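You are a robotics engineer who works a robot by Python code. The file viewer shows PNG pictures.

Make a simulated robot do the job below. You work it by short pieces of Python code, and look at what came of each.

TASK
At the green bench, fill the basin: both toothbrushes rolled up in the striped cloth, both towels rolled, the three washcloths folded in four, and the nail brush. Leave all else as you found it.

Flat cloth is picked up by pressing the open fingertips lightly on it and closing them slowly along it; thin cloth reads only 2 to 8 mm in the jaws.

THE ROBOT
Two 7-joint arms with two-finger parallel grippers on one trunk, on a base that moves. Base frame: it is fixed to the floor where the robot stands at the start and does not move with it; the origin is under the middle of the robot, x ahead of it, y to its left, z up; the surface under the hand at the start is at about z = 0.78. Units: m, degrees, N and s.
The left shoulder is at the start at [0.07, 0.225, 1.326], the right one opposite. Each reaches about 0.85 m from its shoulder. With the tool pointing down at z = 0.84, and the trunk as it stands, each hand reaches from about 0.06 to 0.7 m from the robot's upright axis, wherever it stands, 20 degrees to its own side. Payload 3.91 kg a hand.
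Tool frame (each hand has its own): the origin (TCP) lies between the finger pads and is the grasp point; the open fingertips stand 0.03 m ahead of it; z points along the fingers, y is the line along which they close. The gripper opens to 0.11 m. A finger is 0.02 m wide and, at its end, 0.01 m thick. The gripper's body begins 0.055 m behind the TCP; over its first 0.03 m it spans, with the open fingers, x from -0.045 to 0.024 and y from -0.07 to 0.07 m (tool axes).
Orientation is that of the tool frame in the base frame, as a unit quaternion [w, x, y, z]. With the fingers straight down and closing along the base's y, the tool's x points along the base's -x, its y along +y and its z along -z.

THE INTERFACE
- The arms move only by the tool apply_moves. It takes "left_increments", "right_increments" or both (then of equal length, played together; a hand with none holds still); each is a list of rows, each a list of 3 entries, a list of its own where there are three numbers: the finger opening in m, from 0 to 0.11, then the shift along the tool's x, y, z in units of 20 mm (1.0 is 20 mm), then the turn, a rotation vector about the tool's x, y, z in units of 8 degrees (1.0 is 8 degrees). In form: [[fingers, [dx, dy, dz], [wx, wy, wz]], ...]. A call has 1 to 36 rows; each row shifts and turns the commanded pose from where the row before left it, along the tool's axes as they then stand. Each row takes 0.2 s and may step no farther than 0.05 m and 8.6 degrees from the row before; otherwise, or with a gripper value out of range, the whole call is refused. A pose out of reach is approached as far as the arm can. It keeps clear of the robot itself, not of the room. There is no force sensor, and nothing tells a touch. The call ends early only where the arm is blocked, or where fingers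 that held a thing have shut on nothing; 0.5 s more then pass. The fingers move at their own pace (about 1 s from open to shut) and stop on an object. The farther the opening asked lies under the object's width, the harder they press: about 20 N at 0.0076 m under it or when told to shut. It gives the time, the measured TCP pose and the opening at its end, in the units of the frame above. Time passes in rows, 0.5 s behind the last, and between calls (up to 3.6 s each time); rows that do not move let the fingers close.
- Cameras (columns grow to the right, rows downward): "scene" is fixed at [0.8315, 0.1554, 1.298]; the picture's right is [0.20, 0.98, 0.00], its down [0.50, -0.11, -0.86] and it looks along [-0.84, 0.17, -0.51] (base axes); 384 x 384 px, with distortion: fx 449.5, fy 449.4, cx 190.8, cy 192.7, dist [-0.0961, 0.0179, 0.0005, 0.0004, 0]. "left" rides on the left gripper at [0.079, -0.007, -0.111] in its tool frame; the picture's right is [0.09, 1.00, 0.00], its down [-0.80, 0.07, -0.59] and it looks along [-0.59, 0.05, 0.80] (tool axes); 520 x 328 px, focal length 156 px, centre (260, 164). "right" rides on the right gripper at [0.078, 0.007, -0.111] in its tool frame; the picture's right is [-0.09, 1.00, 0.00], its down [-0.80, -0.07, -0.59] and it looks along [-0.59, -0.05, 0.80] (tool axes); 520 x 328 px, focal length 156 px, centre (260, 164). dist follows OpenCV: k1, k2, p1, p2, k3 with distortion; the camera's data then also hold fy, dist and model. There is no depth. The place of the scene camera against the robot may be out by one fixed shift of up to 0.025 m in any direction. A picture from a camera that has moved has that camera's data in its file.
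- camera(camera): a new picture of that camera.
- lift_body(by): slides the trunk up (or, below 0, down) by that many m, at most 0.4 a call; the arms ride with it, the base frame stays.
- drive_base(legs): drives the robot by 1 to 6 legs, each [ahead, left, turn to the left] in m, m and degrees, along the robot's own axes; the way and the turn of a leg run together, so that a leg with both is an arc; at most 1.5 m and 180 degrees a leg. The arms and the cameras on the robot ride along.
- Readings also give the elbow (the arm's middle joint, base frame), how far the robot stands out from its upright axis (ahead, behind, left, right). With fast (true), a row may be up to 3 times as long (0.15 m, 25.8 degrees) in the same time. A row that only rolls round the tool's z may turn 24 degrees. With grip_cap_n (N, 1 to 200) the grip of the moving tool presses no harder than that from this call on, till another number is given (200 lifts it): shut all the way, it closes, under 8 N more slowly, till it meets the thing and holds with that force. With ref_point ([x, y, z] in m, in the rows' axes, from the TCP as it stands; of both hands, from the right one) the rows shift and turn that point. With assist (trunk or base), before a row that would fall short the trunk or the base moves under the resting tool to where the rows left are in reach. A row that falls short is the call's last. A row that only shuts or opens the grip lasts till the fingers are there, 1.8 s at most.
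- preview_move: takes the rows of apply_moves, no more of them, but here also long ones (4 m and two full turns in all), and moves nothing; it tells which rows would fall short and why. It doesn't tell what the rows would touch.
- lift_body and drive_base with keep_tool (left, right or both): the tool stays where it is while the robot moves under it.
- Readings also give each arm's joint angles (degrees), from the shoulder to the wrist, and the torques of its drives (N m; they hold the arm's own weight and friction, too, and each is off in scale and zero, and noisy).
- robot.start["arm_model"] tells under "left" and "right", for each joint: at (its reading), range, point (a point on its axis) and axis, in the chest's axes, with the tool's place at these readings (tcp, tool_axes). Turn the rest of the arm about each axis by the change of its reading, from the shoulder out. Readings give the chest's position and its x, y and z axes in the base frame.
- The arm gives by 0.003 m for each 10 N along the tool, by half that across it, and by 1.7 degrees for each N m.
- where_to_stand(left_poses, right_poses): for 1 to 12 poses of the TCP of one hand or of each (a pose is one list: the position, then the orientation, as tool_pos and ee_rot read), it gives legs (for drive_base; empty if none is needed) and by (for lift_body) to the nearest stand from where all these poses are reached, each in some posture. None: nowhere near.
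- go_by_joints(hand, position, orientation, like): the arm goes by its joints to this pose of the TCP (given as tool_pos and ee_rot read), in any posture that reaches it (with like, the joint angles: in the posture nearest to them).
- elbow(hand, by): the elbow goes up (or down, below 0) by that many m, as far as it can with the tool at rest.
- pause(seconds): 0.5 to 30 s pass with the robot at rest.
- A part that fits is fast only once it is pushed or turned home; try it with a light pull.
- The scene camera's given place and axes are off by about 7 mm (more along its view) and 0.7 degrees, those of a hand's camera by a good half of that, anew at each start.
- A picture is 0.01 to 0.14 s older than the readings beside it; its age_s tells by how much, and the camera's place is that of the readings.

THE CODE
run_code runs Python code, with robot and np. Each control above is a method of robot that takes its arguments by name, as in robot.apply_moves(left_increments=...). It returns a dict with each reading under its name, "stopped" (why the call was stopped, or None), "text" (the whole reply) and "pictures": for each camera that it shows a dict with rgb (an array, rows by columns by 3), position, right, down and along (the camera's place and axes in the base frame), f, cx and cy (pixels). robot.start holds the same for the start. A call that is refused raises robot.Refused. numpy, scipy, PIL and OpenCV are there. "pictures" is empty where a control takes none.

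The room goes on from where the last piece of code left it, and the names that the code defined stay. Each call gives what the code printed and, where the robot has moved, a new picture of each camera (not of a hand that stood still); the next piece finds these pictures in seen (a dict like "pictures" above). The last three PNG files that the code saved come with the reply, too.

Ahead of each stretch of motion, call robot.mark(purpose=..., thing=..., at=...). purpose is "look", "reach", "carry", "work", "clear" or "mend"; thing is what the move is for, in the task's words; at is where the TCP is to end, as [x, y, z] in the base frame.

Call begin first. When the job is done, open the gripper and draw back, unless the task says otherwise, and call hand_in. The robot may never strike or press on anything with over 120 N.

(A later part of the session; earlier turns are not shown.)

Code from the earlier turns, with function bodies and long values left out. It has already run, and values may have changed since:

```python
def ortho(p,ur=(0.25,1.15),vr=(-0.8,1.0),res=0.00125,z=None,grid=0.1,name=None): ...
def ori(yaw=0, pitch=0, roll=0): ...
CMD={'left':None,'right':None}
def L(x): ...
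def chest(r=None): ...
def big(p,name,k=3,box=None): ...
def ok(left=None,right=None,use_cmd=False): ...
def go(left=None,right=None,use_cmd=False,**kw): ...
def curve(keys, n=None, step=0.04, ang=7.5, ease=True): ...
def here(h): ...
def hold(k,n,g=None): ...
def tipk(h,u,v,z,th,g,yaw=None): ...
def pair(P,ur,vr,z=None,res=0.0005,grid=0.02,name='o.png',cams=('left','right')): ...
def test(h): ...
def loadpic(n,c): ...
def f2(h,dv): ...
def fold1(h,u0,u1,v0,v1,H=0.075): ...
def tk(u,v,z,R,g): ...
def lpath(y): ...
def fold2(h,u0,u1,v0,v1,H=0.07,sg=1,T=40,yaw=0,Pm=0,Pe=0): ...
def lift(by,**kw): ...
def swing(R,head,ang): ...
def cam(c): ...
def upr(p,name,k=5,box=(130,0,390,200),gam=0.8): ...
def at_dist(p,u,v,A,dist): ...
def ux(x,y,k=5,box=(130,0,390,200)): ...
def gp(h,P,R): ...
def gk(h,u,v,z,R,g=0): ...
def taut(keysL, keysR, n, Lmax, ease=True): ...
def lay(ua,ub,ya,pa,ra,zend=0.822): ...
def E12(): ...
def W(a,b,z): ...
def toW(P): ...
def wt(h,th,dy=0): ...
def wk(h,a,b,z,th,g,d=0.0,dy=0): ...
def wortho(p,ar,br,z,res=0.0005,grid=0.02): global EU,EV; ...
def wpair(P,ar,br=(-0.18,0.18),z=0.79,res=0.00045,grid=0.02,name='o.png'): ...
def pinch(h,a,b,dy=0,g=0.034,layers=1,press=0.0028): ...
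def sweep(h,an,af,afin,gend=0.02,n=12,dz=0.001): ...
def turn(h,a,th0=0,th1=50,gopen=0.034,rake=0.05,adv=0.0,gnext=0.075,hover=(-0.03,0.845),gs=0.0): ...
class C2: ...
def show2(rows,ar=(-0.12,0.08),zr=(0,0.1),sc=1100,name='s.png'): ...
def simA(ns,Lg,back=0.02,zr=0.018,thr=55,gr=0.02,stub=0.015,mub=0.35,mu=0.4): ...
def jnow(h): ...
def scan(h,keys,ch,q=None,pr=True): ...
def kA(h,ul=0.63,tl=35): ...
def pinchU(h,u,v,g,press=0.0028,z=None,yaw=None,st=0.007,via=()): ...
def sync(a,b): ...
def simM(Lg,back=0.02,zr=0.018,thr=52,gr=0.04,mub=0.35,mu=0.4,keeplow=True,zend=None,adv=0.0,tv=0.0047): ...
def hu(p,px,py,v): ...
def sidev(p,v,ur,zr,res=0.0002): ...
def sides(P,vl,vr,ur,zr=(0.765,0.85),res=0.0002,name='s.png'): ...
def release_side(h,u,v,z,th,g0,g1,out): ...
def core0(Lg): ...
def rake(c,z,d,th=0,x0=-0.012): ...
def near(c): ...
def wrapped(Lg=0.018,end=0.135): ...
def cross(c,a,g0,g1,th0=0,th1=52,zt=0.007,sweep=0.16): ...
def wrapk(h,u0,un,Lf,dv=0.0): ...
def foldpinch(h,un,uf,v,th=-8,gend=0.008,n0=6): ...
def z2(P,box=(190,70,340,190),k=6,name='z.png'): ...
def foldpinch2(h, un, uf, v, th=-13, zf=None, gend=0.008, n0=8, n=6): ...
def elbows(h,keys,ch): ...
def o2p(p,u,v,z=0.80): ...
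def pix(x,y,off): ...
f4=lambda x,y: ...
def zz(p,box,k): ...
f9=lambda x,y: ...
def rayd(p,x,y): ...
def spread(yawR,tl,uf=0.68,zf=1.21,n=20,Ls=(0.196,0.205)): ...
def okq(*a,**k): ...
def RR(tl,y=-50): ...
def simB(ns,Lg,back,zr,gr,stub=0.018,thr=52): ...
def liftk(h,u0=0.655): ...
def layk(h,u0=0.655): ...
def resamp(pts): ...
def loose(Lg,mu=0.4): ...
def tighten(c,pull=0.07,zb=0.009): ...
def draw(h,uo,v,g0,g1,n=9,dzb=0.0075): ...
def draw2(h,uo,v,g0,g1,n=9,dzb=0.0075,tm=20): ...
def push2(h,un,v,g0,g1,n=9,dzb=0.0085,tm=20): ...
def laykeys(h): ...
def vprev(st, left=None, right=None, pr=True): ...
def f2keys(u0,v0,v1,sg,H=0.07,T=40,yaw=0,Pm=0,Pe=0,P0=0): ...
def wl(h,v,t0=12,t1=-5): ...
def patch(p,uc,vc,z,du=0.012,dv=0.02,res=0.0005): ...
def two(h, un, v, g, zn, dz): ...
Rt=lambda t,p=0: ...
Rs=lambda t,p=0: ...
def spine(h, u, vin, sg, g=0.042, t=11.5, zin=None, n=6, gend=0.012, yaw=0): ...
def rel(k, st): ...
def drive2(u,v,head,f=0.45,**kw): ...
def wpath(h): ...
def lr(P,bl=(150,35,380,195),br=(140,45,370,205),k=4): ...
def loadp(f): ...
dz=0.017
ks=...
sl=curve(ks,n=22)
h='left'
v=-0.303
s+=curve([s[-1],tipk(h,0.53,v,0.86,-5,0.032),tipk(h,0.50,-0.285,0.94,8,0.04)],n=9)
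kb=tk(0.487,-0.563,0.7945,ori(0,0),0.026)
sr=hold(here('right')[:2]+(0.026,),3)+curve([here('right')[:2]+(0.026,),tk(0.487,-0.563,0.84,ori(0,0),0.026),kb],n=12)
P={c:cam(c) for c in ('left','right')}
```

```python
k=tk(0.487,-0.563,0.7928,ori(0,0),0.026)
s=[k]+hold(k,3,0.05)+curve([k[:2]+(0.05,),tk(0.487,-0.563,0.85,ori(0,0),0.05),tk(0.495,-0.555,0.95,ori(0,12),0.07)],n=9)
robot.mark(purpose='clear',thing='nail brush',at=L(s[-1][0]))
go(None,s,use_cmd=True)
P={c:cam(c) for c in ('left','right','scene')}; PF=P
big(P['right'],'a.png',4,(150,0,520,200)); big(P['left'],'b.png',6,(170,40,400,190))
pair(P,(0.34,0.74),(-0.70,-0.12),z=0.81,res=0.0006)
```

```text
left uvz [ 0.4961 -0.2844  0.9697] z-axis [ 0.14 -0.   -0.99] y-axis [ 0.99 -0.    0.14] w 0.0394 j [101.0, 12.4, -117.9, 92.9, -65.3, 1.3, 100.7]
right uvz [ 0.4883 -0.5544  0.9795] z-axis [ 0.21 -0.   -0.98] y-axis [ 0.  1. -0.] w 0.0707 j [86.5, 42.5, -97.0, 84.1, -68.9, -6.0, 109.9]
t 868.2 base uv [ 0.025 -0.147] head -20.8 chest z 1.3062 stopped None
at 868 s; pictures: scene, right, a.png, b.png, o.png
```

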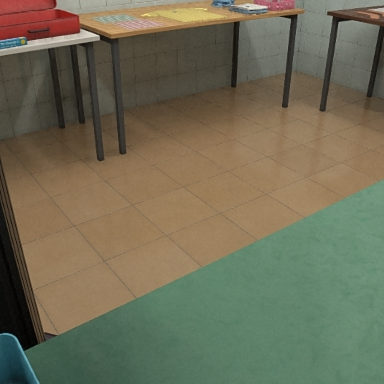

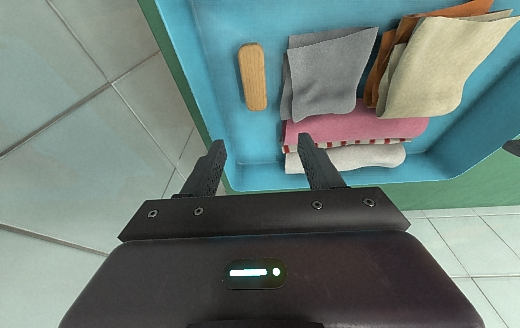

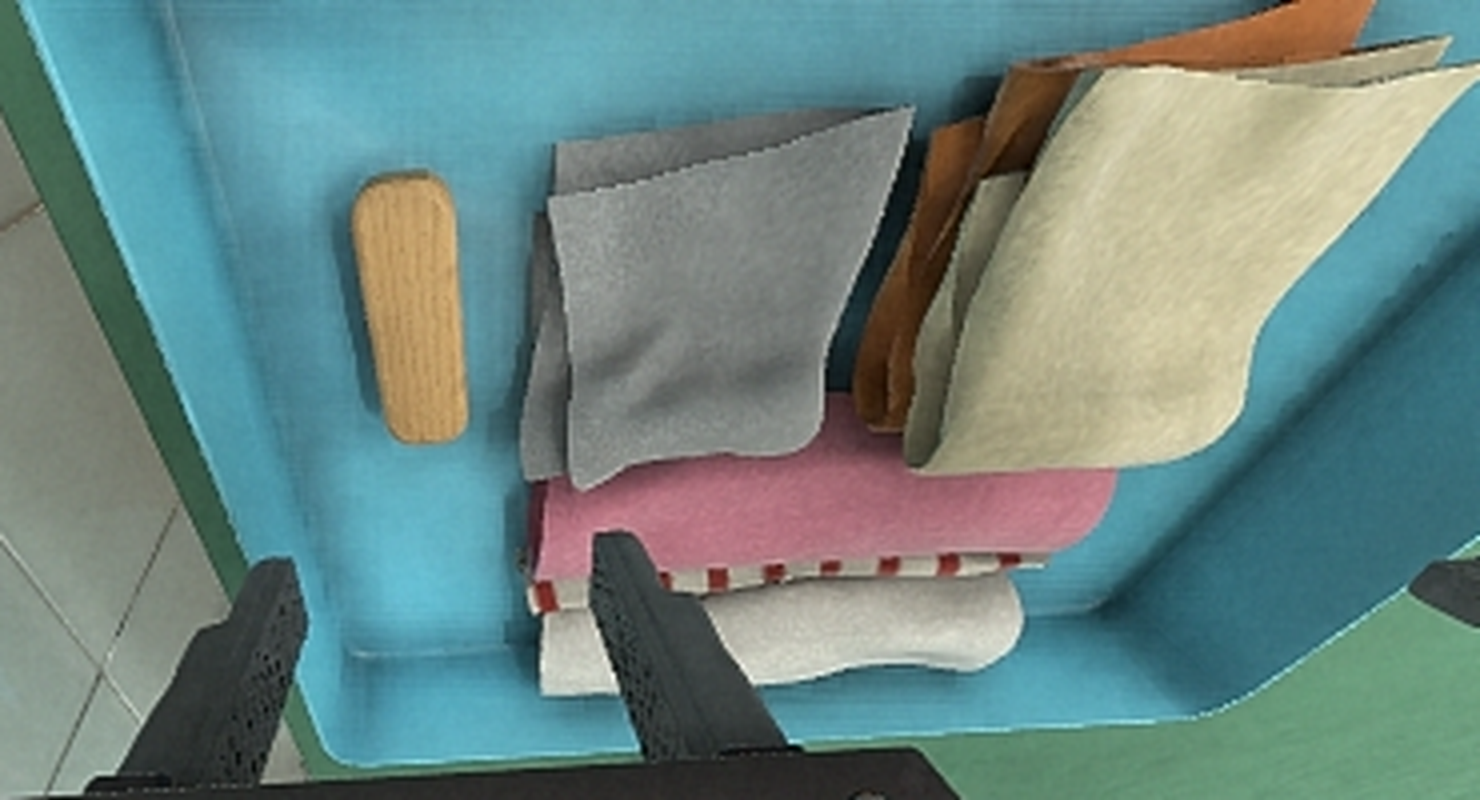

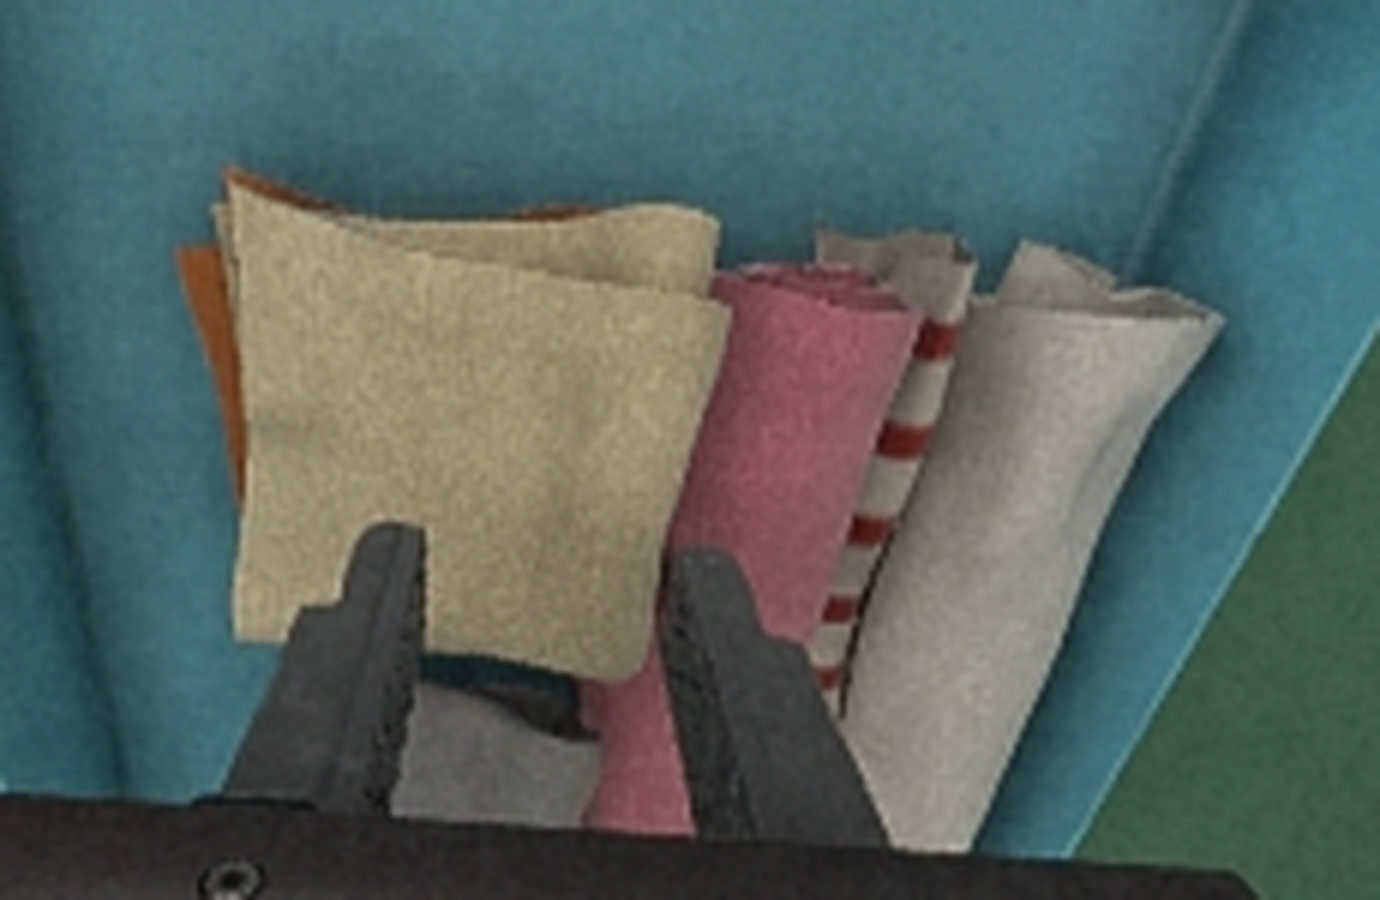

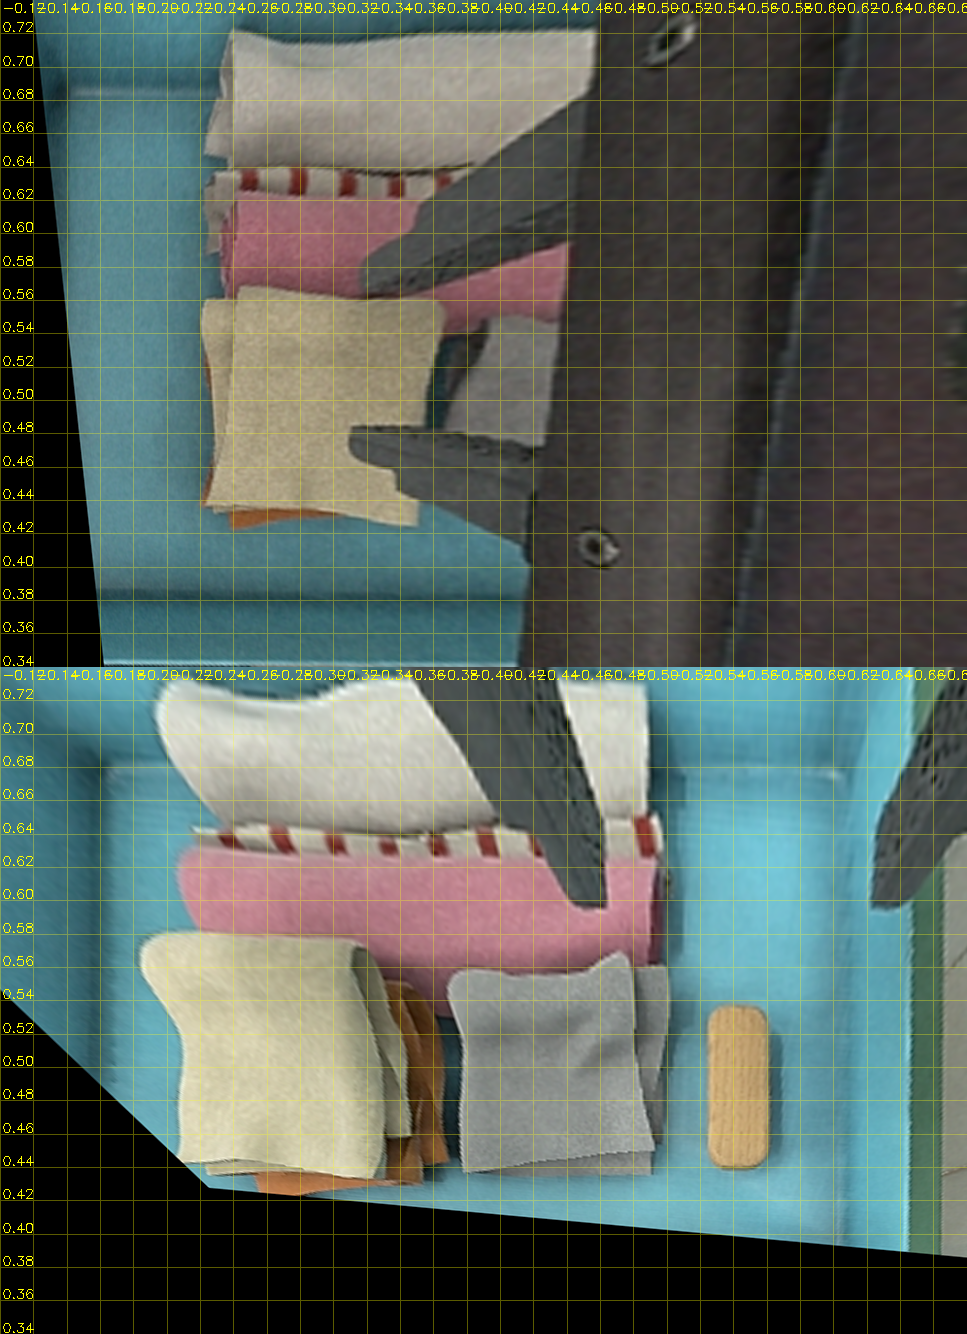

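```python
sl=curve([here('left'),tipk('left',0.44,-0.20,1.03,18,0.10)],n=8)
sr=curve([here('right'),tk(0.45,-0.46,1.03,ori(0,16),0.10)],n=8)
elbows('right',sr[1::2],chest())
robot.mark(purpose='clear',thing='basin',at=L(sr[-1][0]))
print(ok(sl,sr))
```

```text
right [ 0.48 -0.53  1.  ] [  97.   42. -109.   91.  -64.   -2.  118.] 0.0 19.9 elbow [ 0.17 -0.64  1.33]
   right [ 0.46 -0.51  1.02] [ 101.   42. -110.   99.  -65.   -2.  125.] 0.0 19.3 elbow [ 0.16 -0.65  1.34]
   right [ 0.45 -0.48  1.04] [ 106.   42. -112.  106.  -65.   -2.  132.] 0.0 18.7 elbow [ 0.16 -0.64  1.36]
   right [ 0.44 -0.46  1.06] [ 109.   42. -112.  110.  -66.   -2.  137.] 0.0 18.4 elbow [ 0.16 -0.64  1.38]
True
at 868 s; pictures: scene
```

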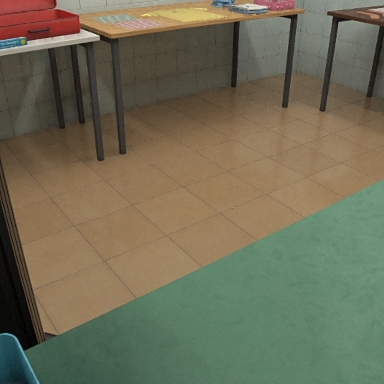

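```python
go(sl,sr)
P={c:cam(c) for c in ('left','right','scene')}
big(P['right'],'a.png',5,(150,20,450,195)); big(P['left'],'b.png',6,(170,40,400,190))
ortho(P['right'],(0.32,0.76),(-0.70,-0.10),z=0.87,res=0.0006,grid=0.02,name='o.png');
```

```text
left uvz [ 0.4311 -0.2003  1.0582] z-axis [ 0.3   0.   -0.95] y-axis [ 0.95 -0.    0.3 ] w 0.1002 j [119.9, 22.0, -117.4, 127.0, -71.1, -2.0, 121.5]
right uvz [ 0.4416 -0.46    1.0582] z-axis [ 0.27  0.   -0.96] y-axis [0. 1. 0.] w 0.0999 j [98.5, 44.5, -98.6, 109.6, -73.9, -6.3, 133.7]
t 870.3 base uv [ 0.025 -0.147] head -20.8 chest z 1.3062 stopped None
at 870 s; pictures: scene, right, left, a.png, b.png, o.png
```

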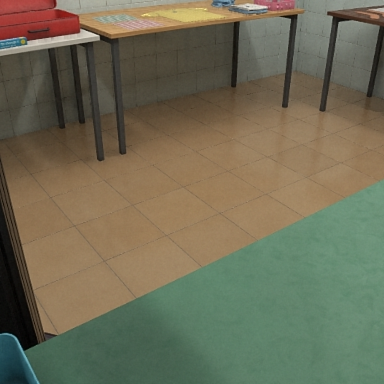

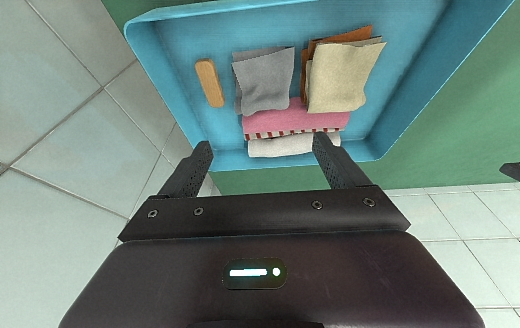

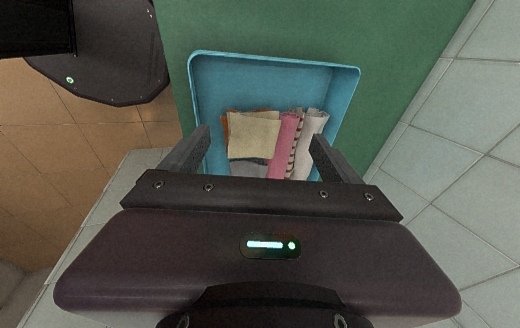

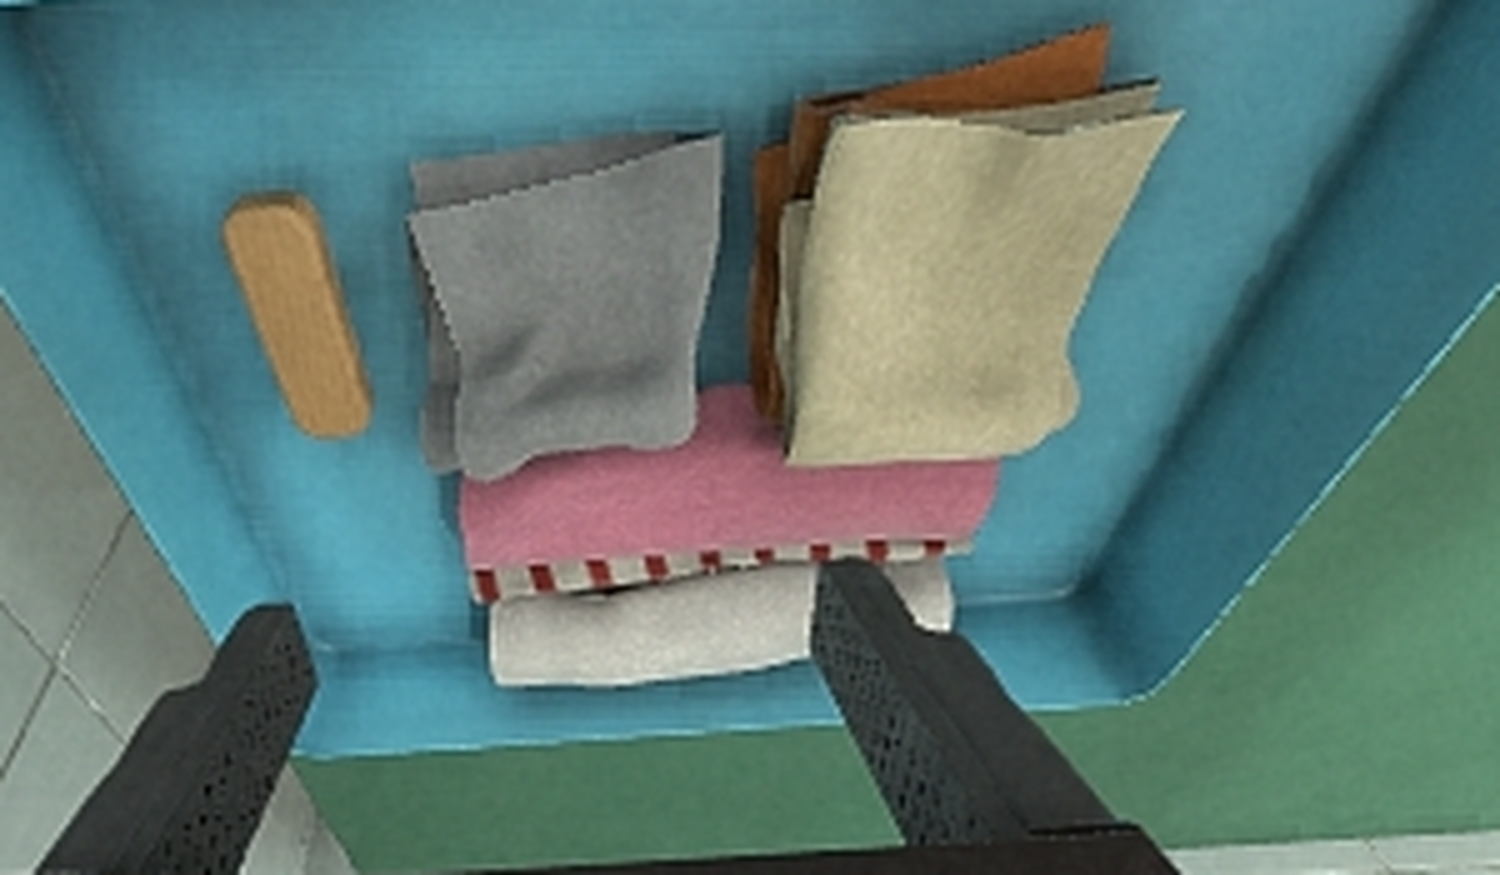

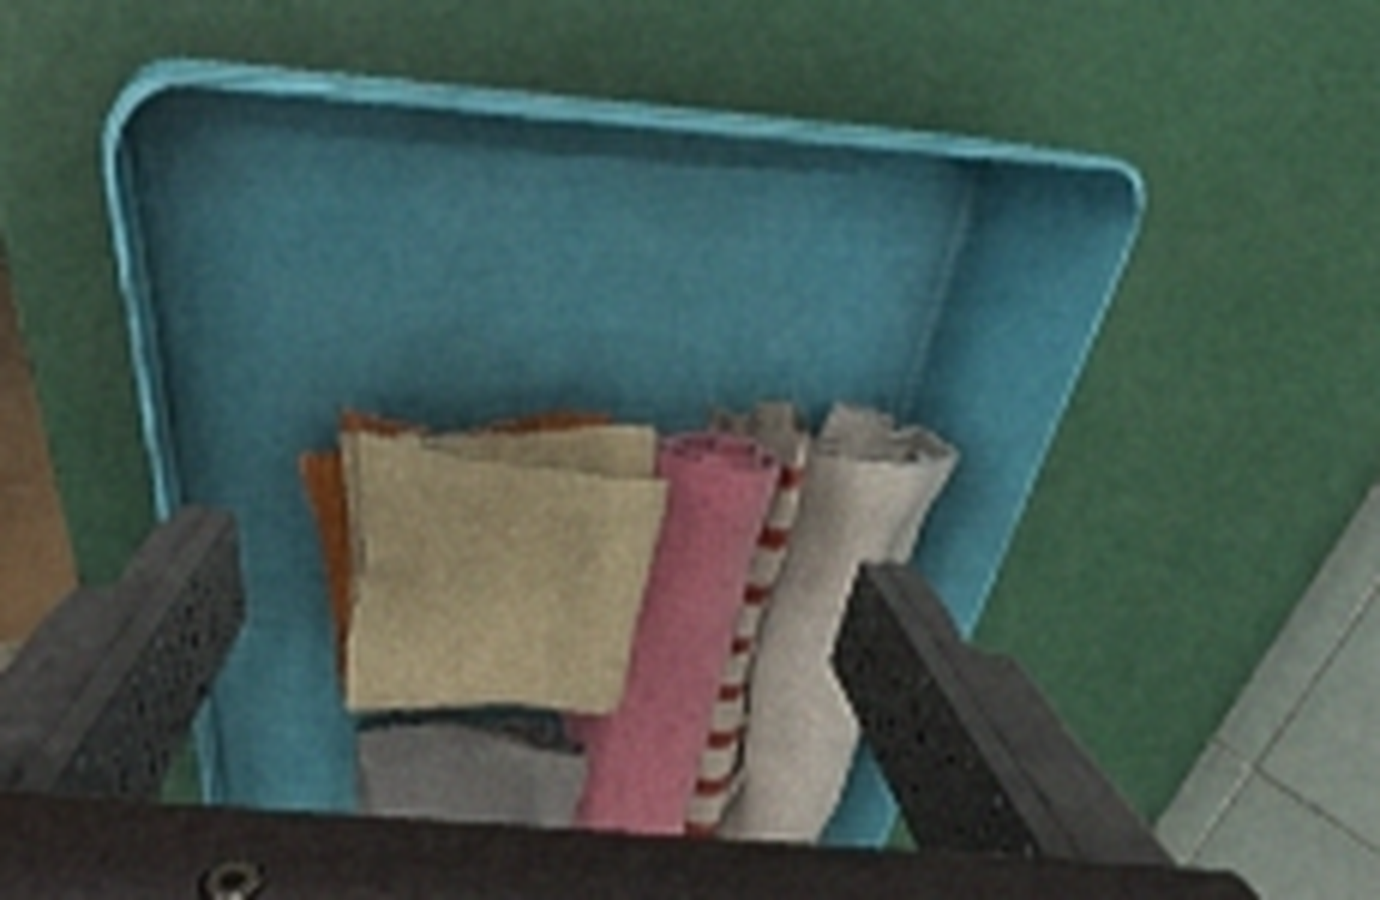

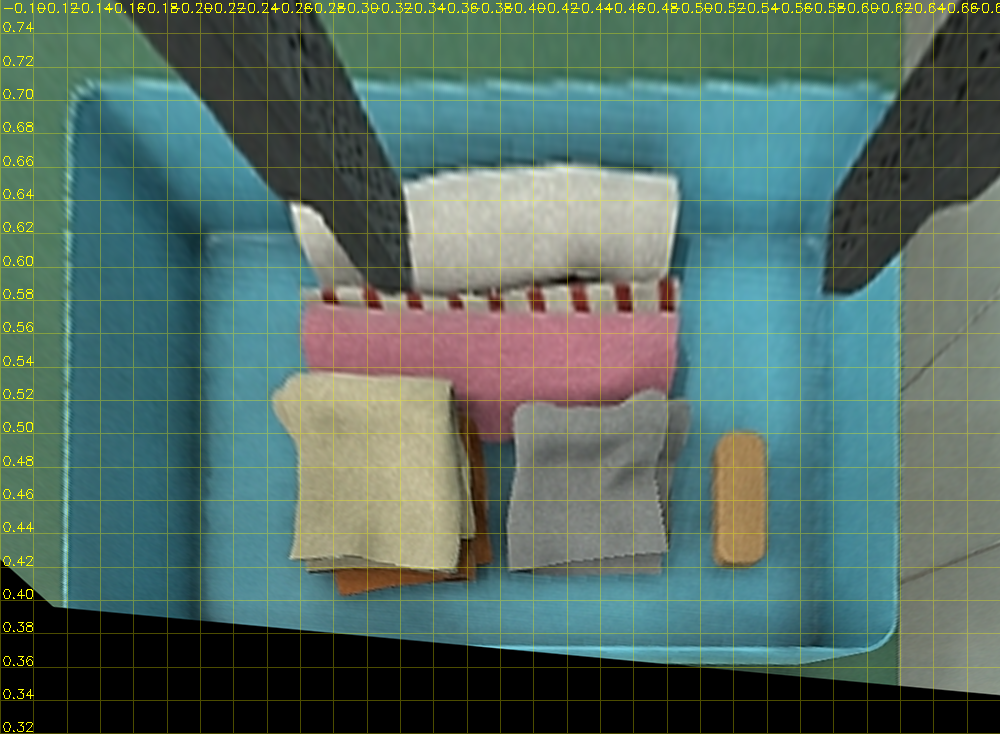

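Request:
hand_in()

```text
Handed in.
```

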